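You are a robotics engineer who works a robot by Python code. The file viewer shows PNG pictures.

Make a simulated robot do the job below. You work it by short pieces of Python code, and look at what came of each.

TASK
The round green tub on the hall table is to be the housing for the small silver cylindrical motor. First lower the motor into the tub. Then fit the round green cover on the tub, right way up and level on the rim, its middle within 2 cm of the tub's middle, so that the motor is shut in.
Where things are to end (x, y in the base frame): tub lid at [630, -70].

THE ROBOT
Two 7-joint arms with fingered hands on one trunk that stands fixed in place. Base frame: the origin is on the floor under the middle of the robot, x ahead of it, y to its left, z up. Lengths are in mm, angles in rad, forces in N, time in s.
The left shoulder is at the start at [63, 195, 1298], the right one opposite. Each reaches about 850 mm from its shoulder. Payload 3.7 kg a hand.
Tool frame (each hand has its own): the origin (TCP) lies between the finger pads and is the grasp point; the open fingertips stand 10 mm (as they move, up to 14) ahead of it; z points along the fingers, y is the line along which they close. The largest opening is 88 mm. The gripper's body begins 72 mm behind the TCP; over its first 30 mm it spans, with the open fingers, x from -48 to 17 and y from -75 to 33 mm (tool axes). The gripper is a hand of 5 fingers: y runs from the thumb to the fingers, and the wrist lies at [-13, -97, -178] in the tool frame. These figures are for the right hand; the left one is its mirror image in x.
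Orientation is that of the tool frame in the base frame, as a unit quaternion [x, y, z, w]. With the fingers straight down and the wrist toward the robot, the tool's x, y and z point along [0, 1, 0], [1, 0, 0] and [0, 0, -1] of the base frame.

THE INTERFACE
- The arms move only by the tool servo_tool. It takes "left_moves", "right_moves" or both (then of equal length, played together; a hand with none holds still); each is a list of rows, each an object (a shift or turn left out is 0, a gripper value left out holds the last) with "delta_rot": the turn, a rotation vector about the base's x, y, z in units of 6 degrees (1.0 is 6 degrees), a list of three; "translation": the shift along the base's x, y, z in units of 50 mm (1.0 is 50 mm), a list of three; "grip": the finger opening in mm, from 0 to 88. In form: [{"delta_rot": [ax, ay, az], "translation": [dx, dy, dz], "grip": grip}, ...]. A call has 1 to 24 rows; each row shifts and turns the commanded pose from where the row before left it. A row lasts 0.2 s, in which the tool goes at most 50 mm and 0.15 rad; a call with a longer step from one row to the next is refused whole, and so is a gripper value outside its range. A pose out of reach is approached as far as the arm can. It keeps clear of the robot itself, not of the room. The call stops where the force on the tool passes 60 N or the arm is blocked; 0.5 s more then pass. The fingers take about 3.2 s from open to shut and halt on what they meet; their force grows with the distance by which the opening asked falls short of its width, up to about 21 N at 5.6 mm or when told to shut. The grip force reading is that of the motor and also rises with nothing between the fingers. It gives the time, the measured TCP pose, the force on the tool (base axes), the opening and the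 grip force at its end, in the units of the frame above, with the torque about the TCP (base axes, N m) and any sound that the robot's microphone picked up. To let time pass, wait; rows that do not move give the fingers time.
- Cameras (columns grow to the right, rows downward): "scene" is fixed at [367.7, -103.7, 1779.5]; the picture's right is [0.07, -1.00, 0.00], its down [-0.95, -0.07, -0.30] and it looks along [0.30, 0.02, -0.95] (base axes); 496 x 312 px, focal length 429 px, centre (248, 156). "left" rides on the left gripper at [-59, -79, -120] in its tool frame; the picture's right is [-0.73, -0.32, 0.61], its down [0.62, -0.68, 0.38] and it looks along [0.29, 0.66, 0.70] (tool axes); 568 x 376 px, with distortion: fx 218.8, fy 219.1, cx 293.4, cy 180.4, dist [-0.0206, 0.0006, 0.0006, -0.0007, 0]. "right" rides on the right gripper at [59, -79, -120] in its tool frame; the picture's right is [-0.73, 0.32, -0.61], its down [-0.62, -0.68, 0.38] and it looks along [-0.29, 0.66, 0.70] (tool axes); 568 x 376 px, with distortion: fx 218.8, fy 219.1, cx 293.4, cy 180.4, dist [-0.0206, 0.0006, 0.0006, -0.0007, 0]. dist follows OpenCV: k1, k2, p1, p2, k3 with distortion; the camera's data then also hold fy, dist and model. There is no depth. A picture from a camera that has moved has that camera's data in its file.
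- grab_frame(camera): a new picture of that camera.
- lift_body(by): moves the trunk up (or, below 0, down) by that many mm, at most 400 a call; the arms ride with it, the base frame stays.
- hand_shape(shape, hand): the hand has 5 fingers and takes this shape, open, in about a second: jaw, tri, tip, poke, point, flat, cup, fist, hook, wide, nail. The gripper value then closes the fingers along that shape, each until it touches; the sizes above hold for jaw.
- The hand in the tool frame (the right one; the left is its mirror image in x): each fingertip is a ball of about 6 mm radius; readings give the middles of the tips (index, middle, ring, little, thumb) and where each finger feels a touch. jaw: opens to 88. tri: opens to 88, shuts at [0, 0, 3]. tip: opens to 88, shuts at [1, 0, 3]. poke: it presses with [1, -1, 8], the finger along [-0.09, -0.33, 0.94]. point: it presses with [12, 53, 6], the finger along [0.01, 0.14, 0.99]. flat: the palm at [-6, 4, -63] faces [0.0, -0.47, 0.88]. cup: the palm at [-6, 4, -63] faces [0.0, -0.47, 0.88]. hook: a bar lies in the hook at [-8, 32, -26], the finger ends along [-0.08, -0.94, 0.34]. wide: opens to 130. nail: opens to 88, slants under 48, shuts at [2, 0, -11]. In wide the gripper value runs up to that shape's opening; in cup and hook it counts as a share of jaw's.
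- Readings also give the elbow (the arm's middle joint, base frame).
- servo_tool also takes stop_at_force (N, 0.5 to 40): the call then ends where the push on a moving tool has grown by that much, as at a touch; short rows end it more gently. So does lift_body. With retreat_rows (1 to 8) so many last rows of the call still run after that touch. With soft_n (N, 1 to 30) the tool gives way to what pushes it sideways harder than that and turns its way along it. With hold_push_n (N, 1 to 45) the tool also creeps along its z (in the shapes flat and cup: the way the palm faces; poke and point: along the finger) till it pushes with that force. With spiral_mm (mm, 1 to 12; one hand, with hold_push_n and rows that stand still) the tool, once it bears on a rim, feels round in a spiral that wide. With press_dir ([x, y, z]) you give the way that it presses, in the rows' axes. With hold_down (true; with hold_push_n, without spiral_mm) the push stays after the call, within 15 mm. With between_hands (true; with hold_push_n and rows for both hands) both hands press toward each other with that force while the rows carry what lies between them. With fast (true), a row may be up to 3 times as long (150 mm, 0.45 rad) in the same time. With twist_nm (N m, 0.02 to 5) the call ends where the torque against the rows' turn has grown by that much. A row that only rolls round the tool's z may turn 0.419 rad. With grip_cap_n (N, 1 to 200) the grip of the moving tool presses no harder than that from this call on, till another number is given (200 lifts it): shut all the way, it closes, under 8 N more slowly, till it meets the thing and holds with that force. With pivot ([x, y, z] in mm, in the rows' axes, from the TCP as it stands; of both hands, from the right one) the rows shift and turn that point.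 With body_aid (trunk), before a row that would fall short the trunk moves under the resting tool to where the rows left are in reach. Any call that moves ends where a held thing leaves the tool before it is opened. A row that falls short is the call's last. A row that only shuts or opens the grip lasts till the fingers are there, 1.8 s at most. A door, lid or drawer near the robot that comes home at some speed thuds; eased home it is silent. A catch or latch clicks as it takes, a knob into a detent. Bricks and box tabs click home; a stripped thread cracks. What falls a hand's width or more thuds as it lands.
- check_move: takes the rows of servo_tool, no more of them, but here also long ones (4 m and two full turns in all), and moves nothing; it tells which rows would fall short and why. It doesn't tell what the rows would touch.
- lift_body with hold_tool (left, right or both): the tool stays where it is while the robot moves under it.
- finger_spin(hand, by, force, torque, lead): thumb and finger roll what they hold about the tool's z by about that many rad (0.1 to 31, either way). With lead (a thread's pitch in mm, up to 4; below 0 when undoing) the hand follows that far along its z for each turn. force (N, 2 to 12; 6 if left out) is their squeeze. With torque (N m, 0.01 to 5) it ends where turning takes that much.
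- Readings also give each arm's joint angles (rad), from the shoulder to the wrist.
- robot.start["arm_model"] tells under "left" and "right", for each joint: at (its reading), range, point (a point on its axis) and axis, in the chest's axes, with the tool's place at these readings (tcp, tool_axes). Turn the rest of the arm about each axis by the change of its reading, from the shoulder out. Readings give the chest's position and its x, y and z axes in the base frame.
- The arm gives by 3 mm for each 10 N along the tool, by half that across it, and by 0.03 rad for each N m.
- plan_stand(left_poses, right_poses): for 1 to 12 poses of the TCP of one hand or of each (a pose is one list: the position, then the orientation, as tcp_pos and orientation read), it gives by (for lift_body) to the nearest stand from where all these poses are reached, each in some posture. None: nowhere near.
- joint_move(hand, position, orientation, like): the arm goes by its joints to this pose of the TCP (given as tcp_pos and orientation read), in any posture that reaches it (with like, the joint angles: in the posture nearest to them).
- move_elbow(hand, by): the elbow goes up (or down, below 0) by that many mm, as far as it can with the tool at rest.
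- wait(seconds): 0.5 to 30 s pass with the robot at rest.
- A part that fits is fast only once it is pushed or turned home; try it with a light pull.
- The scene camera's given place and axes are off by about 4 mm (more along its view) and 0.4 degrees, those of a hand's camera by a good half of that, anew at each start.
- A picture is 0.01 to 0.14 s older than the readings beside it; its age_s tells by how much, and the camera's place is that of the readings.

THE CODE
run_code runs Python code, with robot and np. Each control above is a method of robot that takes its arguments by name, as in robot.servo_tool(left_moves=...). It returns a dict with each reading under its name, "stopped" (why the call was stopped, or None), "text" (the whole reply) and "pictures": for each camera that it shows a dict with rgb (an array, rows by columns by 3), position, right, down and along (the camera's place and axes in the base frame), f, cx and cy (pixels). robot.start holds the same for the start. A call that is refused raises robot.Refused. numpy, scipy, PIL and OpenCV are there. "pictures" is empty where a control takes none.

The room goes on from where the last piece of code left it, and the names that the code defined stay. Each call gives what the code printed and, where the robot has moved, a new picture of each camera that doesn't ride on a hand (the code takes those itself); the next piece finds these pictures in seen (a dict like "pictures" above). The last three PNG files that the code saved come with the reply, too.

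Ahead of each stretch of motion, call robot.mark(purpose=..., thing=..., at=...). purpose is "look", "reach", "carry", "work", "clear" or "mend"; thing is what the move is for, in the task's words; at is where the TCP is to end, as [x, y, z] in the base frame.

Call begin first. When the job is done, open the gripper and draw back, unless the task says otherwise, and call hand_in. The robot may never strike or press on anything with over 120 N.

Request:
begin()

```text
The code runs in /workdir/runs/start0.
time: 0.0
left_tcp_pos: [528.3, 152.4, 1160.5]
left_orientation: [0.707, 0.707, 0.001, 0.0]
left_wrist_force: [-0.1, 0.2, -0.3]
left_wrist_torque: [-0.01, -0.02, 0.0]
left_finger_gap: 87.8
left_gripper_force: 0.0
left_shape: jaw
left_fingertips: [[-5.5, 48.7, 2.6], [9.4, 49.9, 3.2], [23.2, 49.5, 0.1], [36.1, 47.3, -16.3], [-0.4, -49.5, 0.5]]
left_joint angles: [0.862, 0.45, -0.438, 2.1, 0.534, -2.009, 0.651]
left_elbow: [303.1, 329.5, 1109.5]
right_tcp_pos: [490.9, -341.8, 1132.9]
right_orientation: [0.707, 0.707, 0.0, 0.0]
right_wrist_force: [0.4, -0.1, 0.7]
right_wrist_torque: [0.02, -0.01, 0.01]
right_finger_gap: 87.7
right_gripper_force: 0.0
right_shape: jaw
right_fingertips: [[5.2, 49.5, 1.9], [-8.7, 49.8, 3.1], [-22.7, 50.1, 0.6], [-35.8, 47.6, -15.7], [0.3, -50.1, 1.2]]
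right_joint angles: [0.463, 0.78, 0.087, 2.115, 0.803, -1.791, 0.326]
right_elbow: [187.4, -432.1, 1092.7]
trunk travel left (down, up): [-314.0, 101.0]
chest position: [43.7, -0.4, 1297.6]
chest axes: [[0.999, 0.0, -0.0439], [0.0, 1.0, 0.0], [0.0439, 0.0, 0.999]]
at 0 s; pictures: scene
```

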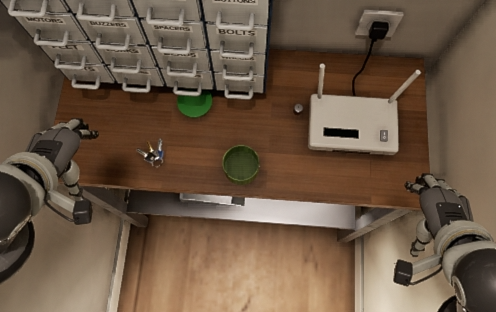

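```python
import numpy as np, cv2
from PIL import Image
print(robot.start.keys())
for k,v in robot.start.items():
    if k not in ('pictures','text'): print(k, v)
P={}
for c in ['scene','left','right']:
    r=robot.grab_frame(camera=c)
    p=r['pictures'][c]; P[c]=p
    print(c,{k:v for k,v in p.items() if k!='rgb'})
    im=Image.fromarray(p['rgb']); s=3
    im.resize((im.width*s,im.height*s),Image.LANCZOS).save(c+'.png')
```

```text
dict_keys(['stopped', 'text', 'time', 'left_tcp_pos', 'left_orientation', 'left_wrist_force', 'left_wrist_torque', 'left_finger_gap', 'left_gripper_force', 'left_shape', 'left_fingertips', 'left_joint angles', 'left_elbow', 'right_tcp_pos', 'right_orientation', 'right_wrist_force', 'right_wrist_torque', 'right_finger_gap', 'right_gripper_force', 'right_shape', 'right_fingertips', 'right_joint angles', 'right_elbow', 'trunk travel left (down, up)', 'chest position', 'chest axes', 'pictures', 'arm_model'])
stopped None
time 0.0
left_tcp_pos [528.3, 152.4, 1160.5]
left_orientation [0.707, 0.707, 0.001, 0.0]
left_wrist_force [-0.1, 0.2, -0.3]
left_wrist_torque [-0.01, -0.02, 0.0]
left_finger_gap 87.8
left_gripper_force 0.0
left_shape jaw
left_fingertips [[-5.5, 48.7, 2.6], [9.4, 49.9, 3.2], [23.2, 49.5, 0.1], [36.1, 47.3, -16.3], [-0.4, -49.5, 0.5]]
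left_joint angles [0.862, 0.45, -0.438, 2.1, 0.534, -2.009, 0.651]
left_elbow [303.1, 329.5, 1109.5]
right_tcp_pos [490.9, -341.8, 1132.9]
right_orientation [0.707, 0.707, 0.0, 0.0]
right_wrist_force [0.4, -0.1, 0.7]
right_wrist_torque [0.02, -0.01, 0.01]
right_finger_gap 87.7
right_gripper_force 0.0
right_shape jaw
right_fingertips [[5.2, 49.5, 1.9], [-8.7, 49.8, 3.1], [-22.7, 50.1, 0.6], [-35.8, 47.6, -15.7], [0.3, -50.1, 1.2]]
right_joint angles [0.463, 0.78, 0.087, 2.115, 0.803, -1.791, 0.326]
right_elbow [187.4, -432.1, 1092.7]
trunk travel left (down, up) [-314.0, 101.0]
chest position [43.7, -0.4, 1297.6]
chest axes [[0.999, 0.0, -0.0439], [0.0, 1.0, 0.0], [0.0439, 0.0, 0.999]]
arm_model {'left': {'at': [0.86167, 0.45064, -0.4372, 2.09911, 0.53442, -2.00905, 0.65118], 'range': [[-1.15192, 2.96706], [-0.40143, 2.56563], [-2.56563, 2.56563], [0.03491, 2.51327], [-2.86234, 2.86234], [-2.00713, 2.00713], [-3.00197, 3.00197]], 'point': [[20.0, 125.0, 0.0], [20.0, 195.0, 0.0], [88.2, 238.5, -58.5], [269.3, 328.5, -178.0], [326.1, 280.1, -107.4], [385.9, 165.4, 56.7], [420.8, 165.5, 14.2]], 'axis': [[0.0, -1.0, 0.0], [0.6511, 0.0, 0.759], [-0.6832, -0.4355, 0.5861], [0.0237, -0.8155, -0.5783], [-0.286, 0.5488, -0.7855], [-0.4675, -0.7955, -0.3855], [-0.6361, -0.0002, 0.7716]], 'slides': [False, False, False, False, False, False, False], 'tcp': [490.4, 152.9, -116.8], 'tool_axes': [[-0.0003, 1.0, 0.0], [0.999, 0.0003, 0.0436], [0.0436, 0.0, -0.999]]}, 'right': {'at': [0.46251, 0.78016, 0.08692, 2.11621, 0.80338, -1.79106, 0.32568], 'range': [[-1.15192, 2.96706], [-0.40143, 2.56563], [-2.56563, 2.56563], [0.03491, 2.51327], [-2.86234, 2.86234], [-2.00713, 2.00713], [-3.00197, 3.00197]], 'point': [[20.0, -125.0, 0.0], [20.0, -195.0, 0.0], [51.7, -265.2, -63.5], [151.5, -431.0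, -196.7], [229.5, -419.3, -130.9], [349.5, -354.1, 27.2], [384.5, -354.1, -15.2]], 'axis': [[0.0, -1.0, 0.0], [-0.8949, 0.0, -0.4462], [0.3172, -0.7034, -0.6361], [-0.3905, -0.7081, 0.5884], [0.5744, 0.3121, 0.7567], [0.2467, -0.9475, 0.2035], [0.6362, -0.0001, -0.7715]], 'slides': [False, False, False, False, False, False, False], 'tcp': [454.1, -341.5, -146.2], 'tool_axes': [[0.0002, 1.0, 0.0001], [0.999, -0.0002, 0.0438], [0.0438, 0.0001, -0.999]]}}
scene {'position': array([ 367.7, -103.7, 1779.5]), 'right': array([ 0.0728, -0.9973,  0.    ]), 'down': array([-0.9514, -0.0695, -0.3   ]), 'along': array([ 0.2992,  0.0218, -0.9539]), 'f': 428.6, 'cx': 248.0, 'cy': 156.0, 'age_s': 0.038}
left {'position': array([ 448.8,   92.9, 1281.5]), 'right': array([-0.3212, -0.7259, -0.6083]), 'down': array([-0.682 ,  0.6229, -0.3832]), 'along': array([ 0.6571,  0.2918, -0.6951]), 'f': 218.8, 'cx': 293.4, 'cy': 180.4, 'fy': 219.1, 'dist': array([-0.0206,  0.0006,  0.0006, -0.0007,  0.    ]), 'model': 'radial', 'age_s': 0.056}
right {'position': array([ 410.2, -282.3, 1253.9]), 'right': array([ 0.323 , -0.7254,  0.6078]), 'down': array([-0.6815, -0.624 , -0.3825]), 'along': array([ 0.6567, -0.2906, -0.6959]), 'f': 218.8, 'cx': 293.4, 'cy': 180.4, 'fy': 219.1, 'dist': array([-0.0206,  0.0006,  0.0006, -0.0007,  0.    ]), 'model': 'radial', 'age_s': 0.048}
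at 0 s; pictures: scene.png, left.png, right.png
```

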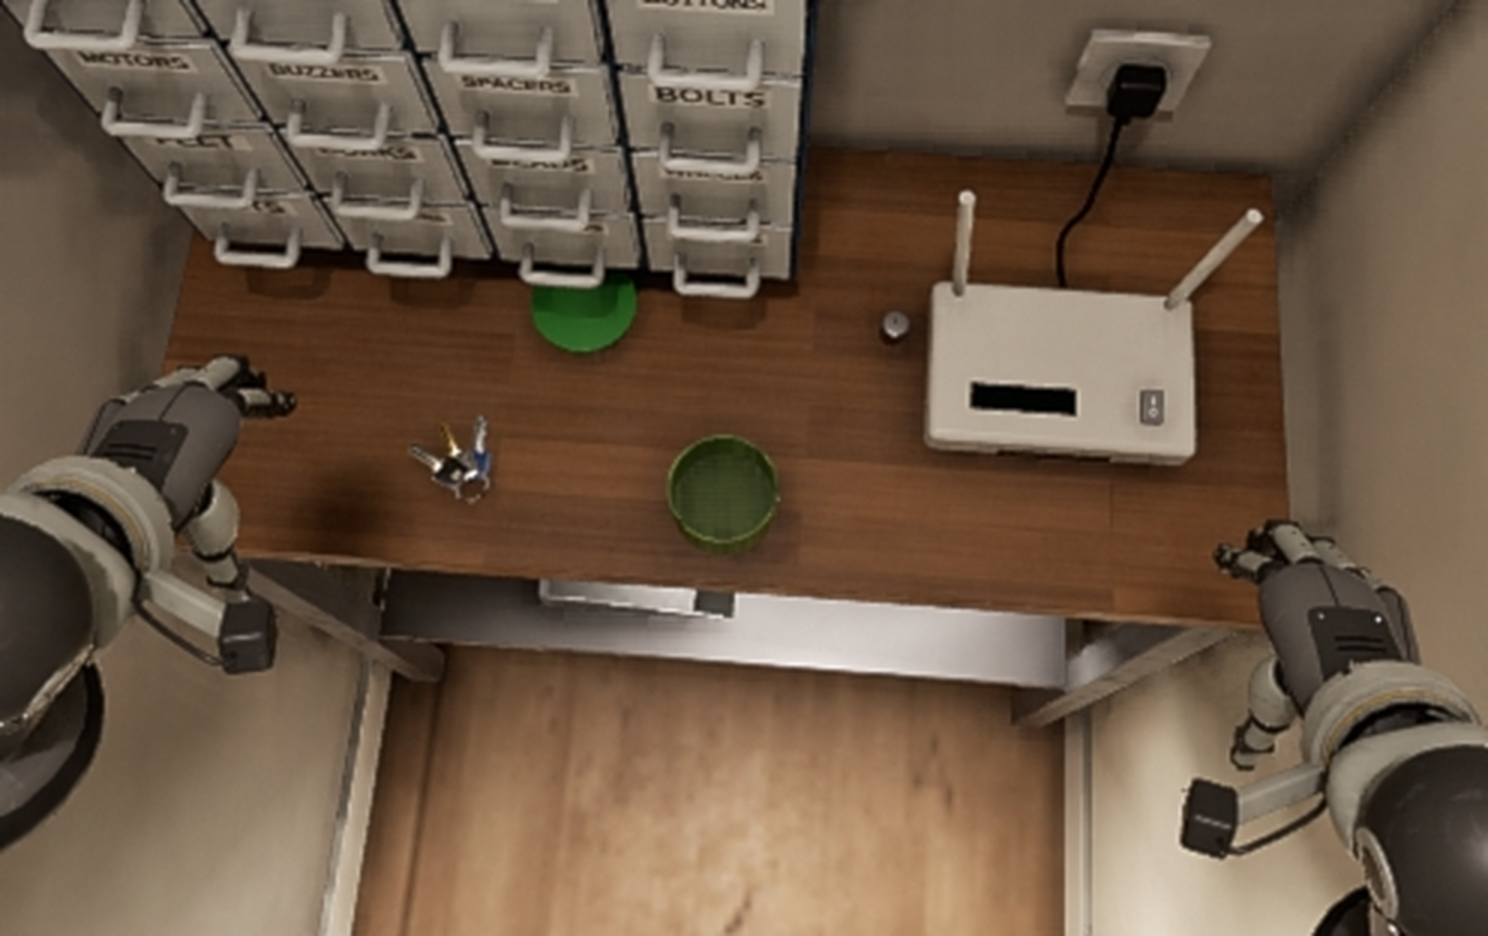

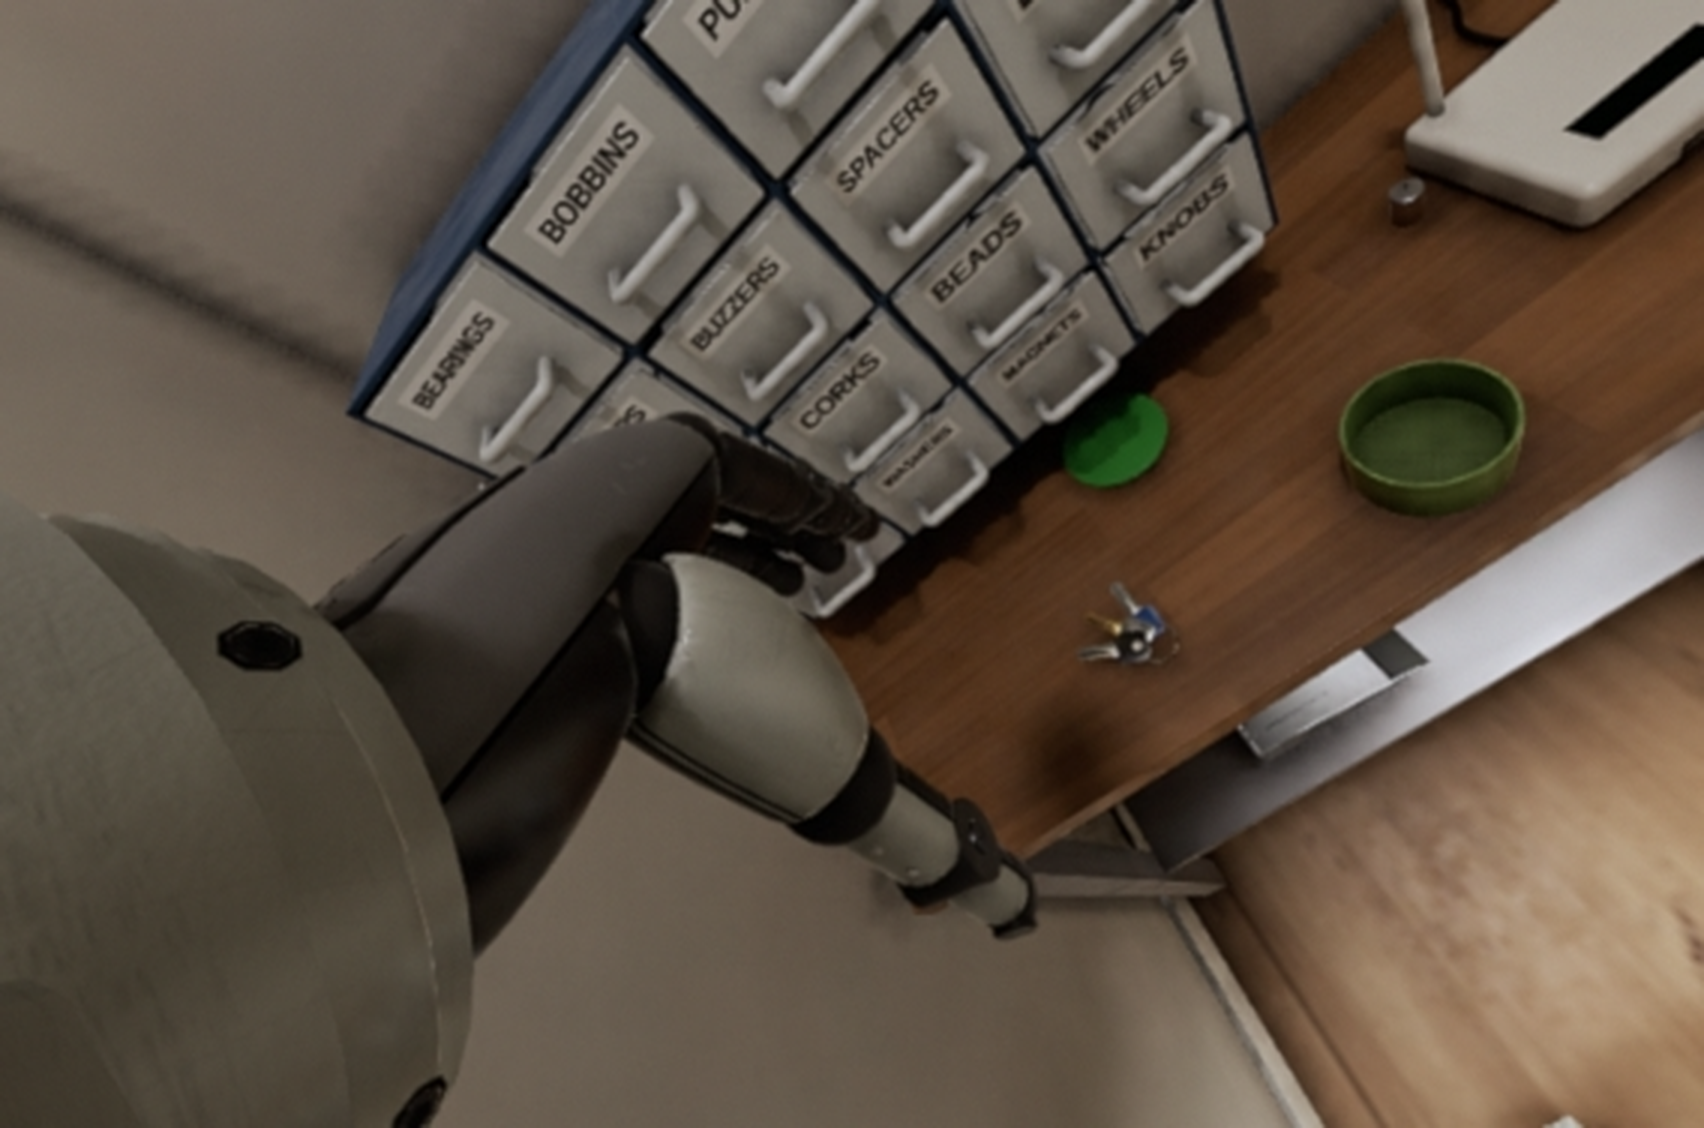

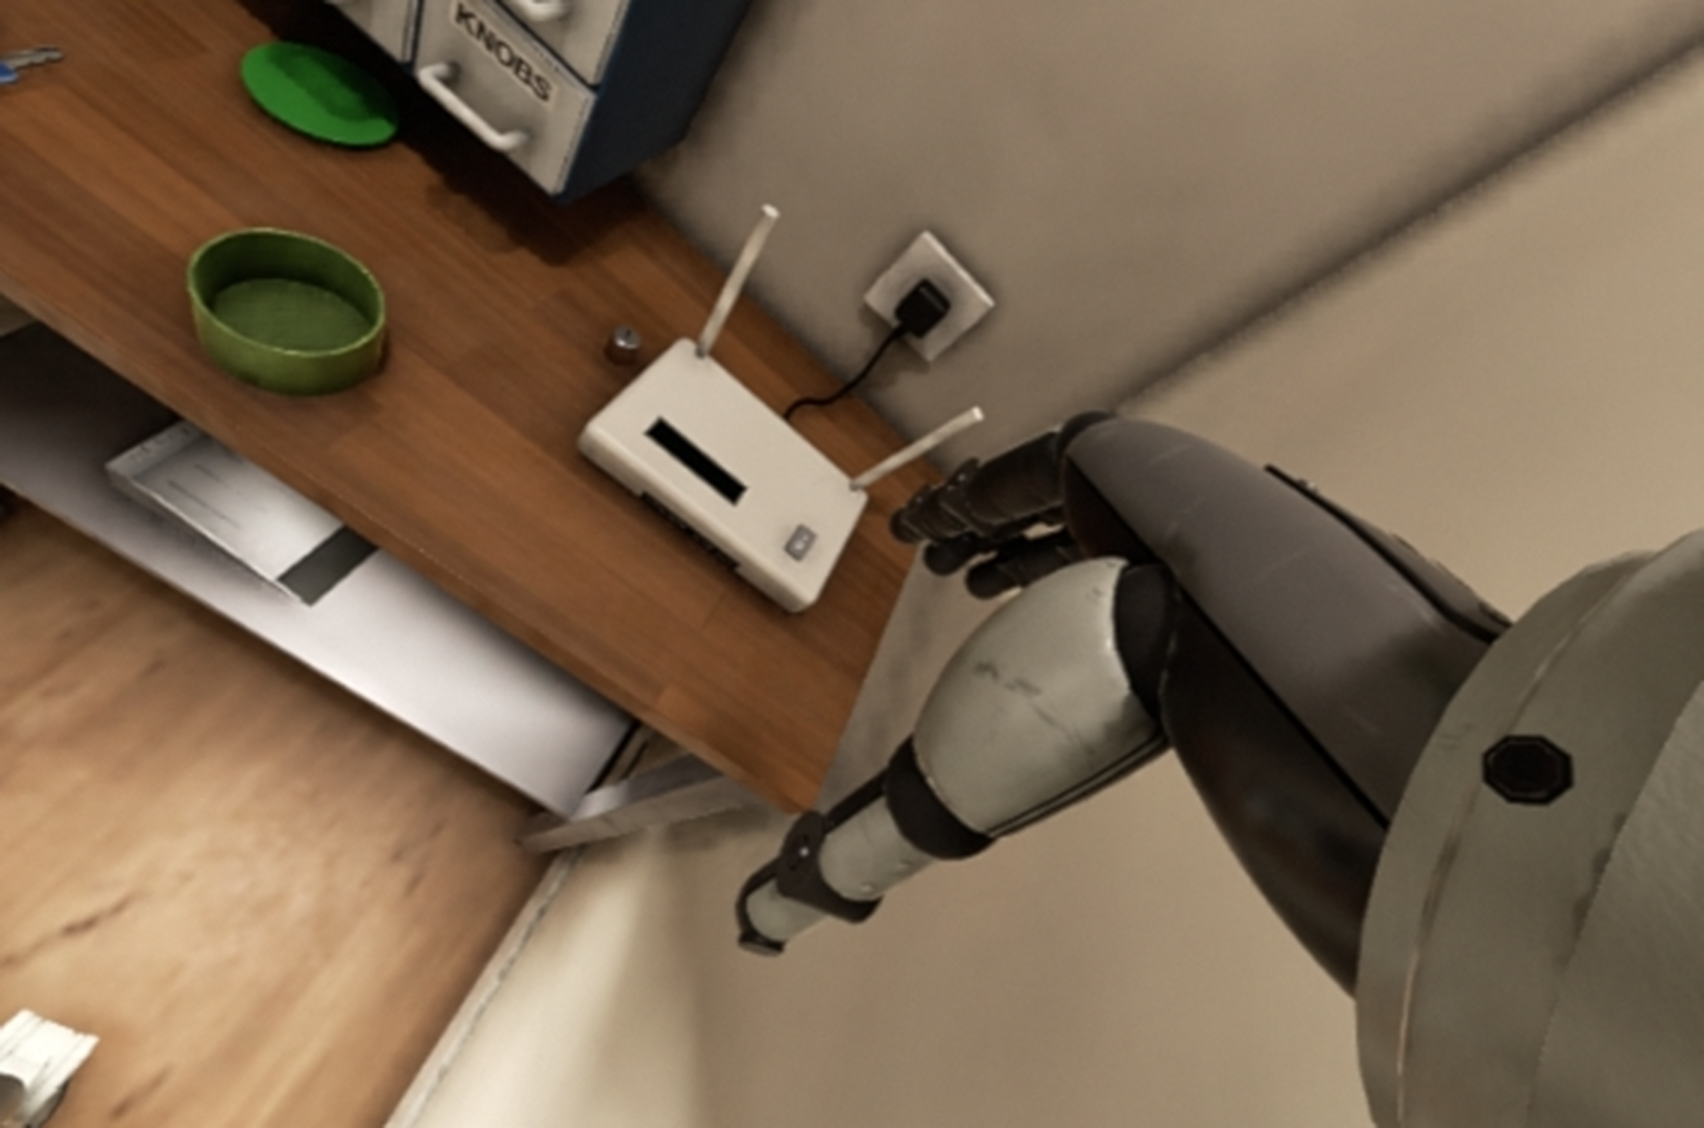

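```python
from scipy.spatial.transform import Rotation as Rot
def grab(c,n=6):
    acc=None
    for i in range(n):
        p=robot.grab_frame(camera=c)['pictures'][c]
        acc=p['rgb'].astype(float) if acc is None else acc+p['rgb']
    p=dict(p); p['rgb']=(acc/n)
    return p
def ray(p,u,v):
    if 'dist' in p:
        K=np.array([[p['f'],0,p['cx']],[0,p['fy'],p['cy']],[0,0,1.]])
        x,y=cv2.undistortPoints(np.array([[[u,v]]],float),K,np.array(p['dist'],float))[0,0]
    else:
        x=(u-p['cx'])/p['f']; y=(v-p['cy'])/p['f']
    d=np.array(p['along'])+x*np.array(p['right'])+y*np.array(p['down'])
    return np.array(p['position'],float), d/np.linalg.norm(d)
def proj(p,X):
    X=np.atleast_2d(np.array(X,float))-p['position']
    z=X@p['along']; x=X@p['right']/z; y=X@p['down']/z
    if 'dist' in p:
        k1,k2,p1,p2,k3=p['dist']; r2=x*x+y*y
        s=1+k1*r2+k2*r2*r2+k3*r2**3
        x,y=x*s+2*p1*x*y+p2*(r2+2*x*x), y*s+p1*(r2+2*y*y)+2*p2*x*y
        return np.c_[p['cx']+p['f']*x,p['cy']+p['fy']*y]
    return np.c_[p['cx']+p['f']*x,p['cy']+p['f']*y]
def onz(p,u,v,z):
    o,d=ray(p,u,v); return o+d*(z-o[2])/d[2]
def tri(obs):
    A=np.zeros((3,3));b=np.zeros(3);R=[]
    for p,u,v in obs:
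        o,d=ray(p,u,v); M=np.eye(3)-np.outer(d,d); A+=M;b+=M@o;R.append((o,M))
    X=np.linalg.solve(A,b)
    return X.round(1),[round(float(np.linalg.norm(M@(X-o))),1) for o,M in R]
def crop(p,u,v,h,s=12,gam=1.0,pts=None,w=None):
    w=w or h
    u=int(u);v=int(v)
    a=np.clip(p['rgb'],0,255).astype(np.float32)
    a=255*(a/255)**gam
    M=np.array([[s,0,-(u-w-0.5)*s-0.5],[0,s,-(v-h-0.5)*s-0.5]],float)
    o=cv2.warpAffine(a,M,((2*w+1)*s,(2*h+1)*s),flags=cv2.INTER_CUBIC)
    o=np.clip(o,0,255).astype(np.uint8).copy()
    step=5 if h<=25 else (10 if h<70 else 20)
    for uu in range(u-w,u+w+1):
        if uu%step==0:
            x=int((uu-u+w+0.5)*s); cv2.line(o,(x,0),(x,6),(255,255,0),1); cv2.putText(o,str(uu),(x-12,18),0,0.4,(255,255,0),1)
    for vv in range(v-h,v+h+1):
        if vv%step==0:
            y=int((vv-v+h+0.5)*s); cv2.line(o,(0,y),(6,y),(255,255,0),1); cv2.putText(o,str(vv),(8,y+4),0,0.4,(255,255,0),1)
    if pts is not None:
        for q in np.atleast_2d(pts):
            cv2.circle(o,(int((q[0]-u+w+0.5)*s),int((q[1]-v+h+0.5)*s)),1,(255,0,255),-1)
    return o
def save(name,ims):
    H=max(i.shape[0] for i in ims)
    Image.fromarray(np.hstack([np.pad(i,((0,H-i.shape[0]),(0,4),(0,0))) for i in ims])).save(name)
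S0=grab('scene');L0=grab('left');R0=grab('right')
save('a.png',[crop(S0,298,108,15,16,.7),crop(L0,468,67,15,16,.7),crop(R0,207,115,15,16,.7)])
save('b.png',[crop(S0,194,102,30,9,.7),crop(L0,371,146,30,9,.7),crop(R0,106,31,30,9,.7)])
save('c.png',[crop(S0,241,164,38,7,.7),crop(L0,477,145,38,7,.7),crop(R0,95,103,38,7,.7)])
```

```text
at 0 s; pictures: a.png, b.png, c.png
```

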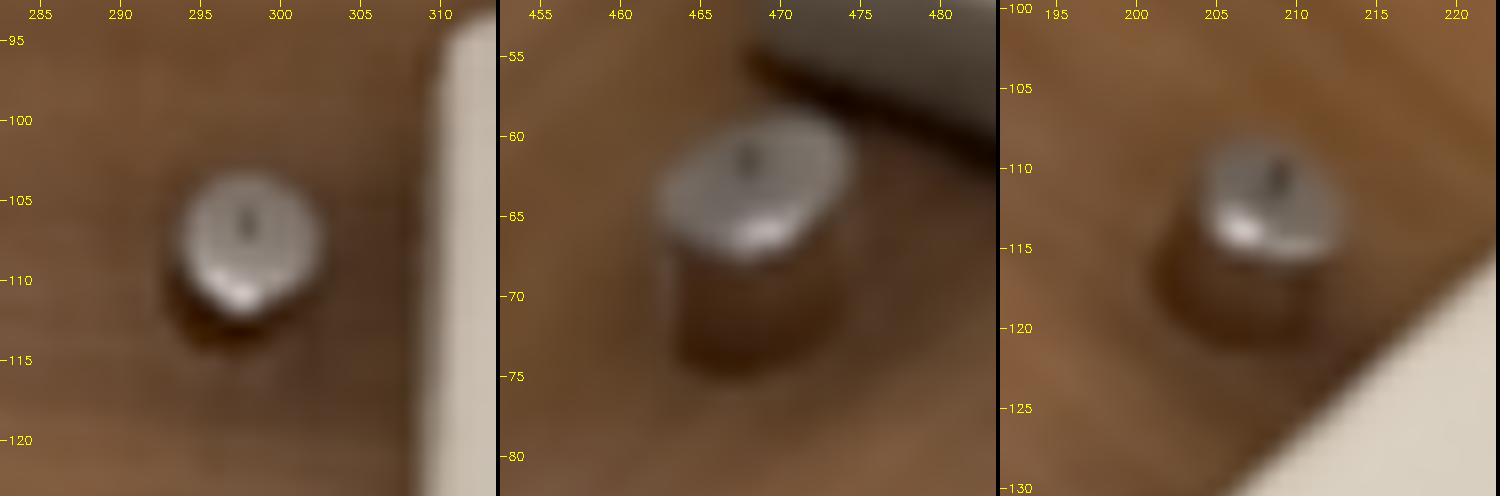

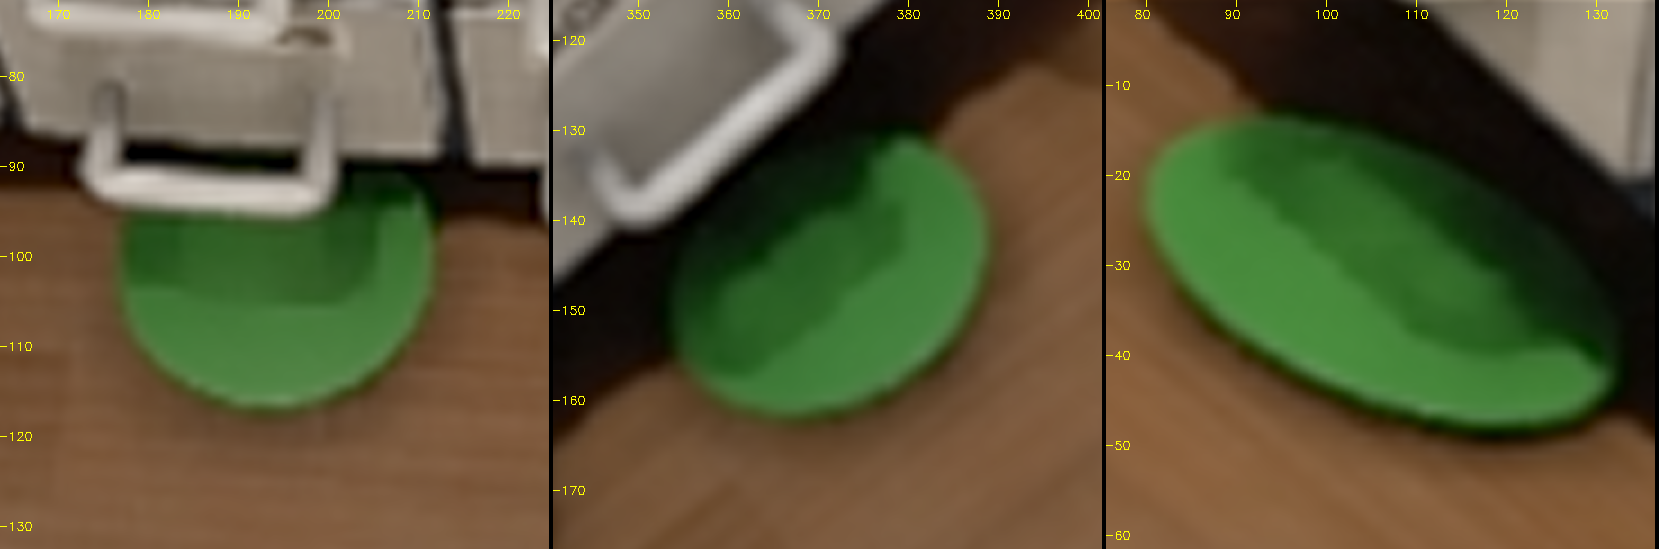

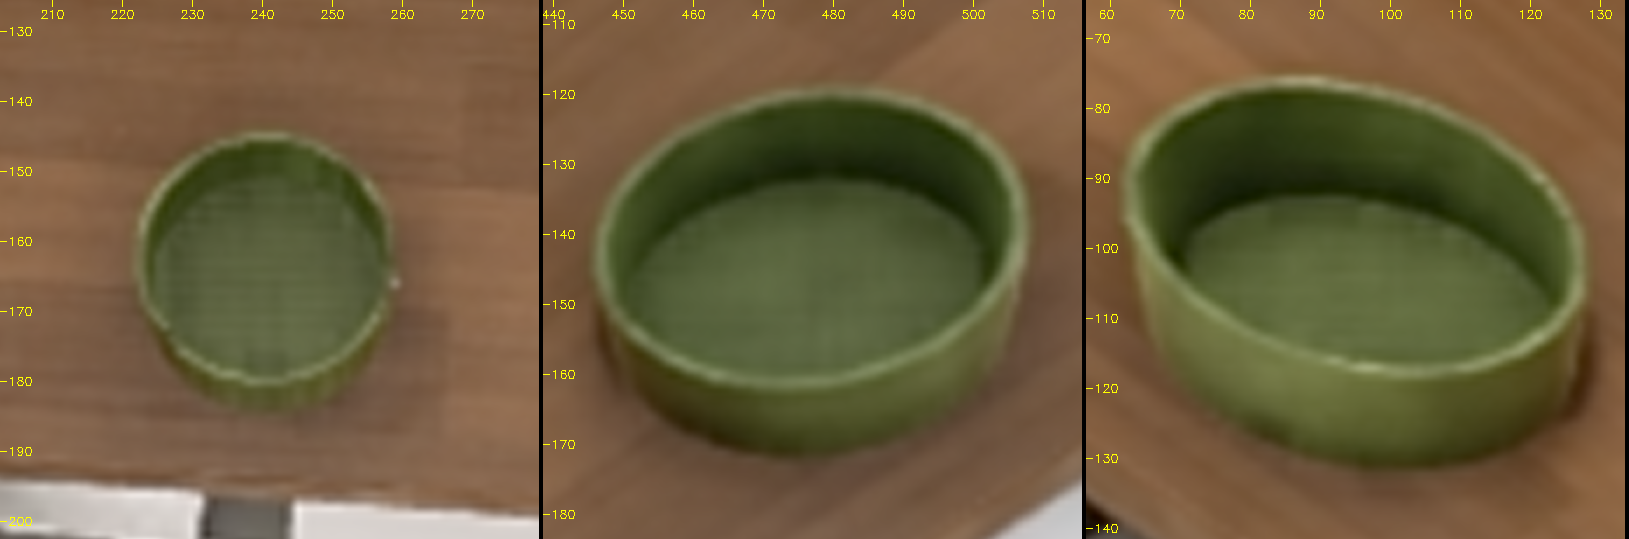

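```python
from scipy.optimize import least_squares
print('motor top',tri([(S0,298.2,107.5),(L0,468.4,63),(R0,208.5,112)]))
def circfit(obs,x0,fixz=None):
    def res(x):
        r=[]
        z=x[2] if fixz is None else fixz
        for p,pts in obs:
            t=np.linspace(0,2*np.pi,1440)
            C=proj(p,np.c_[x[0]+x[3]*np.cos(t),x[1]+x[3]*np.sin(t),0*t+z])
            for q in pts:
                d=np.linalg.norm(C-np.array(q),axis=1); i=d.argmin()
                a=C[(i+1)%1439]-C[i-1 if i>0 else -2]; n=np.array([a[1],-a[0]])/np.linalg.norm(a)
                r.append((np.array(q)-C[i])@n)
        return r
    s=least_squares(res,x0,diff_step=1e-4)
    return s.x.round(1),np.round(np.sqrt(np.mean(s.fun**2)),2)
def cp(x,y,u,v,h,s,k=0):
    x=x-k*((2*h+1)*s+4)
    return (u-h-0.5+x/s, v-h-0.5+y/s)
ts=[cp(x,y,241,164,38,7) for x,y in [(268,136),(143,250),(265,381),(391,255),(180,168),(355,172),(180,345),(355,345)]]
tl=[cp(x,y,477,145,38,7,1) for x,y in [(835,93),(602,255),(785,383),(1021,215),(680,138),(960,125),(650,342),(950,325)]]
tr=[cp(x,y,95,103,38,7,2) for x,y in [(1295,82),(1132,190),(1410,371),(1577,270),(1185,108),(1480,135),(1230,315),(1530,345)]]
print('tub rim',circfit([(S0,ts),(L0,tl),(R0,tr)],[630,-70,900,40]))
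print('tub rim LR',circfit([(L0,tl),(R0,tr)],[630,-70,900,40]))
cs=[cp(x,y,194,102,30,9) for x,y in [(120,250),(275,408),(435,250),(165,365),(390,360)]]
cl=[cp(x,y,371,146,30,9,1) for x,y in [(905,137),(988,240),(800,416),(672,320),(940,350),(710,392),(960,172)]]
cr=[cp(x,y,106,31,30,9,2) for x,y in [(1146,200),(1260,116),(1490,427),(1615,365),(1300,365),(1200,292),(1450,175),(1570,412)]]
print('cover',circfit([(S0,cs),(L0,cl),(R0,cr)],[750,40,900,40]))
print('cover LR',circfit([(L0,cl),(R0,cr)],[750,40,900,40]))
save('a.png',[crop(S0,215,75,40,9,.7,w=70)])
save('b.png',[crop(L0,375,105,55,8,.7,w=70)])
save('c.png',[crop(R0,160,50,50,8,.6,w=90)])
```

```text
motor top (array([ 786.3, -190.1,  847.9]), [2.6, 1.2, 3.7])
tub rim (array([634.8, -66.1, 867.2,  40. ]), np.float64(1.31))
tub rim LR (array([633.5, -65.9, 867.5,  39.7]), np.float64(1.27))
cover (array([789.4,  59.5, 833. ,  42. ]), np.float64(1.17))
cover LR (array([787.8,  59.9, 833.4,  42.3]), np.float64(0.86))
at 0 s; pictures: a.png, b.png, c.png
```

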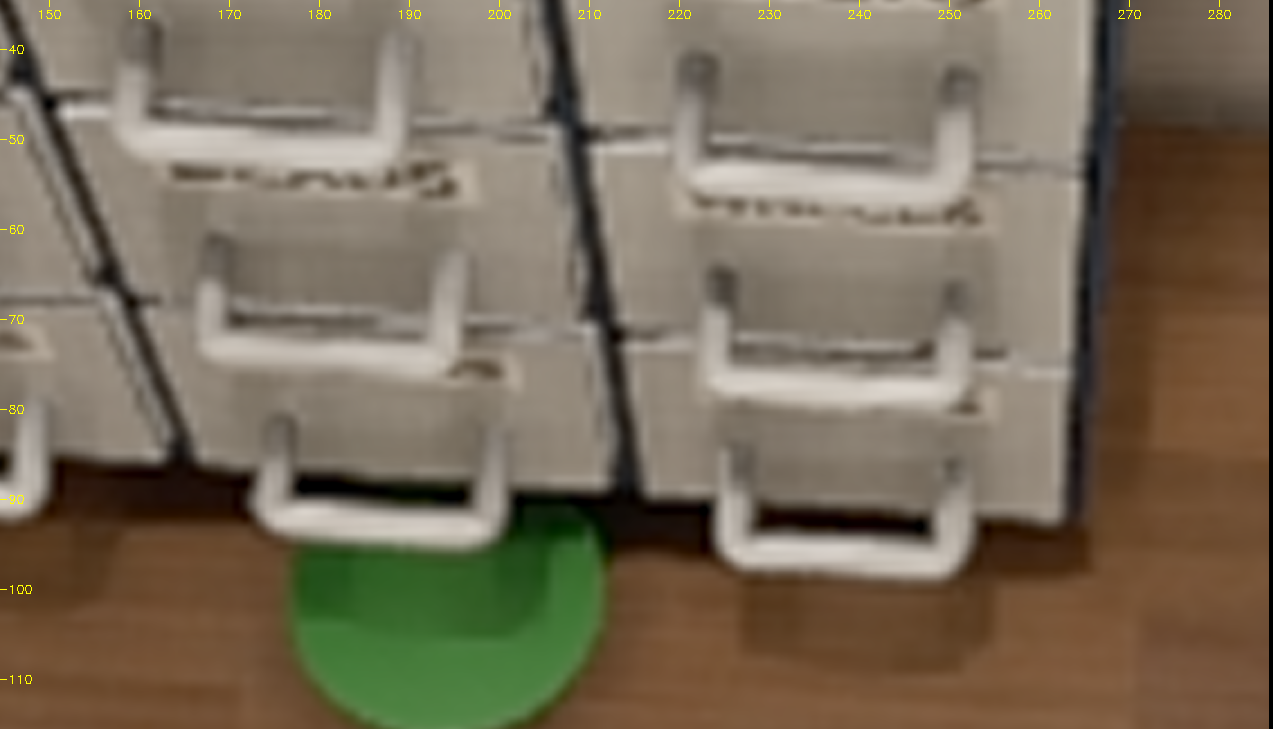

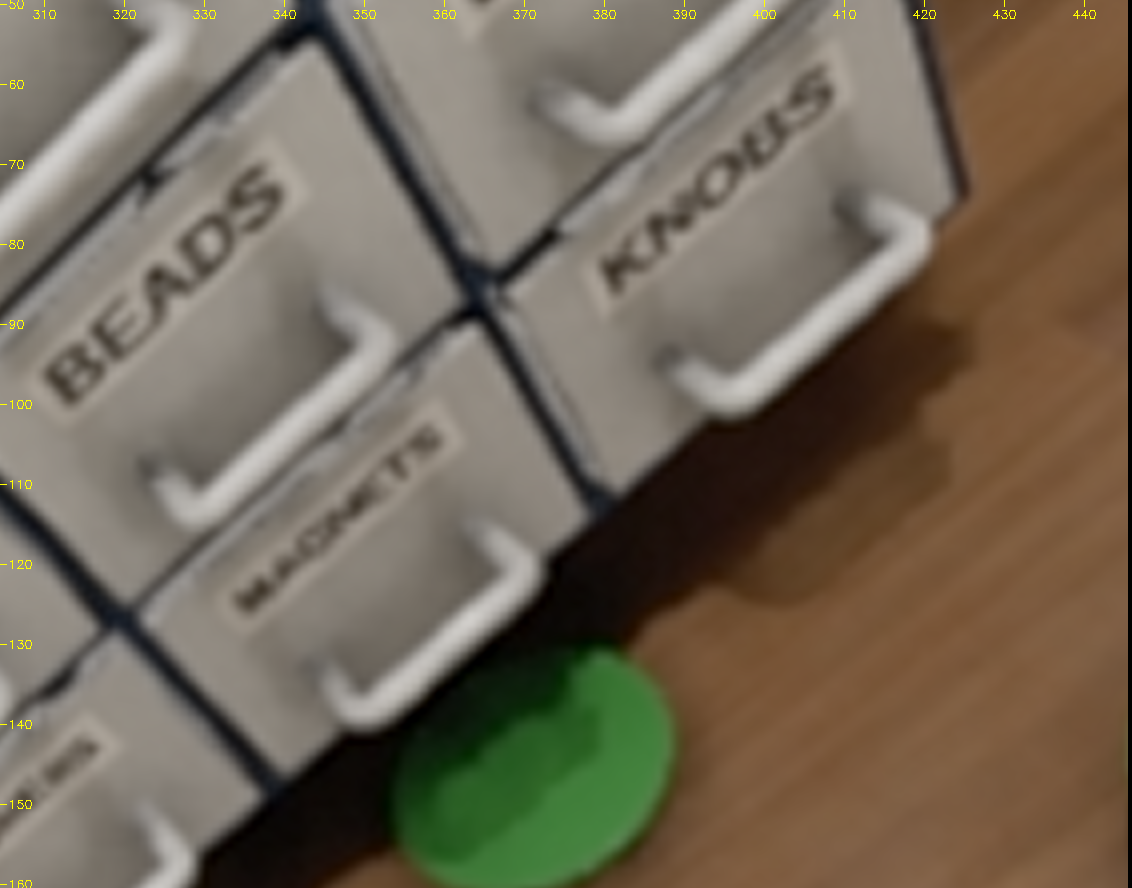

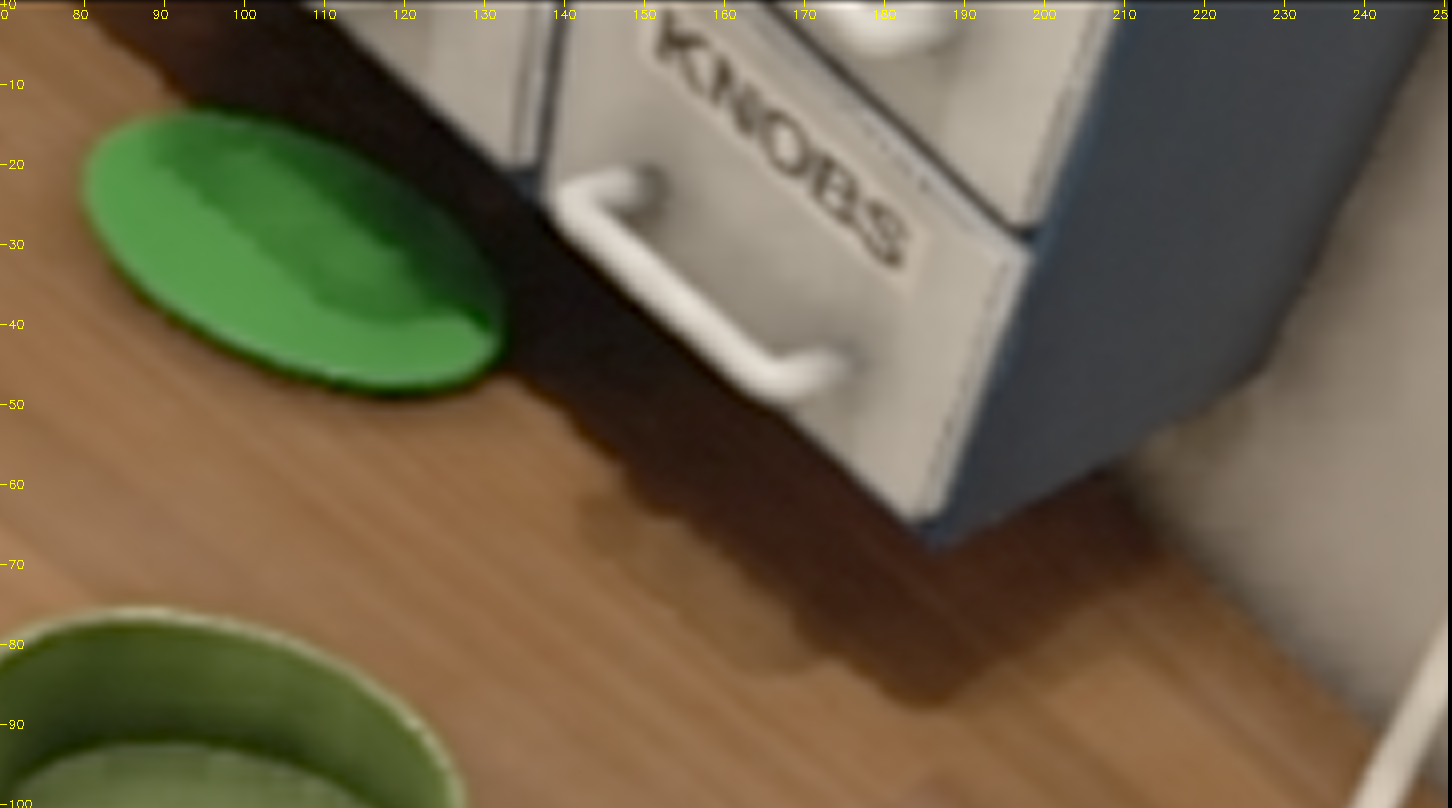

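```python
print('cab bottom right corner',tri([(S0,264.5,93),(L0,425,74.5),(R0,186.5,67.5)]))
print('cab bottom divider',tri([(S0,214.5,89),(L0,379.5,112.5),(R0,135,22)]))
print('knobs handle L corner',tri([(S0,226,95.5),(L0,396,99),(R0,141,25)]))
print('knobs handle R corner',tri([(S0,250.5,96.5),(L0,418.5,79.5),(R0,166.5,47)]))
print('magnets handle L',tri([(S0,174.5,91.5),(L0,349.5,138.5)]))
print('magnets handle R',tri([(S0,198.5,93.3),(L0,370,121)]))
print('beads handle L',tri([(S0,168,72.5),(L0,328.5,112.5)]))
print('beads handle R',tri([(S0,193.5,74.5),(L0,351.5,92.5)]))
print('keys', tri([(S0,151,157),(L0,378,215)]))
print('router antenna L tip',tri([(S0,322.3,65.5),(R0,256.5,70.5)]))
print('router antenna L base',tri([(S0,320,97),(R0,234,118),(L0,479,37)]))
save('a.png',[crop(S0,335,115,55,8,.8,w=75)])
save('b.png',[crop(L0,505,50,50,8,.8,w=60)])
save('c.png',[crop(R0,235,140,70,6,.8,w=70)])
```

```text
cab bottom right corner (array([ 795.7, -107.5,  896.5]), [2.5, 1.5, 2.8])
cab bottom divider (array([791.9,   5.2, 902.4]), [3.7, 1.3, 4.9])
knobs handle L corner (array([765.2, -25.5, 930.8]), [2.7, 1.3, 3.9])
knobs handle R corner (array([767.1, -77. , 929.8]), [3.8, 0.9, 4.2])
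magnets handle L (array([770.9,  86.7, 926.6]), [0.4, 0.4])
magnets handle R (array([770.5,  34.1, 926.9]), [0.1, 0.1])
beads handle L (array([ 768.7,   85.2, 1017.5]), [0.4, 0.4])
beads handle R (array([ 769.2,   34.5, 1015.2]), [0.3, 0.3])
keys (array([649.9, 145.1, 814.7]), [1.7, 1.7])
router antenna L tip (array([ 818.3, -221.4,  994.2]), [2.8, 2.8])
router antenna L base (array([ 813.3, -239.1,  858.7]), [2.0, 2.2, 0.6])
at 0 s; pictures: a.png, b.png, c.png
```

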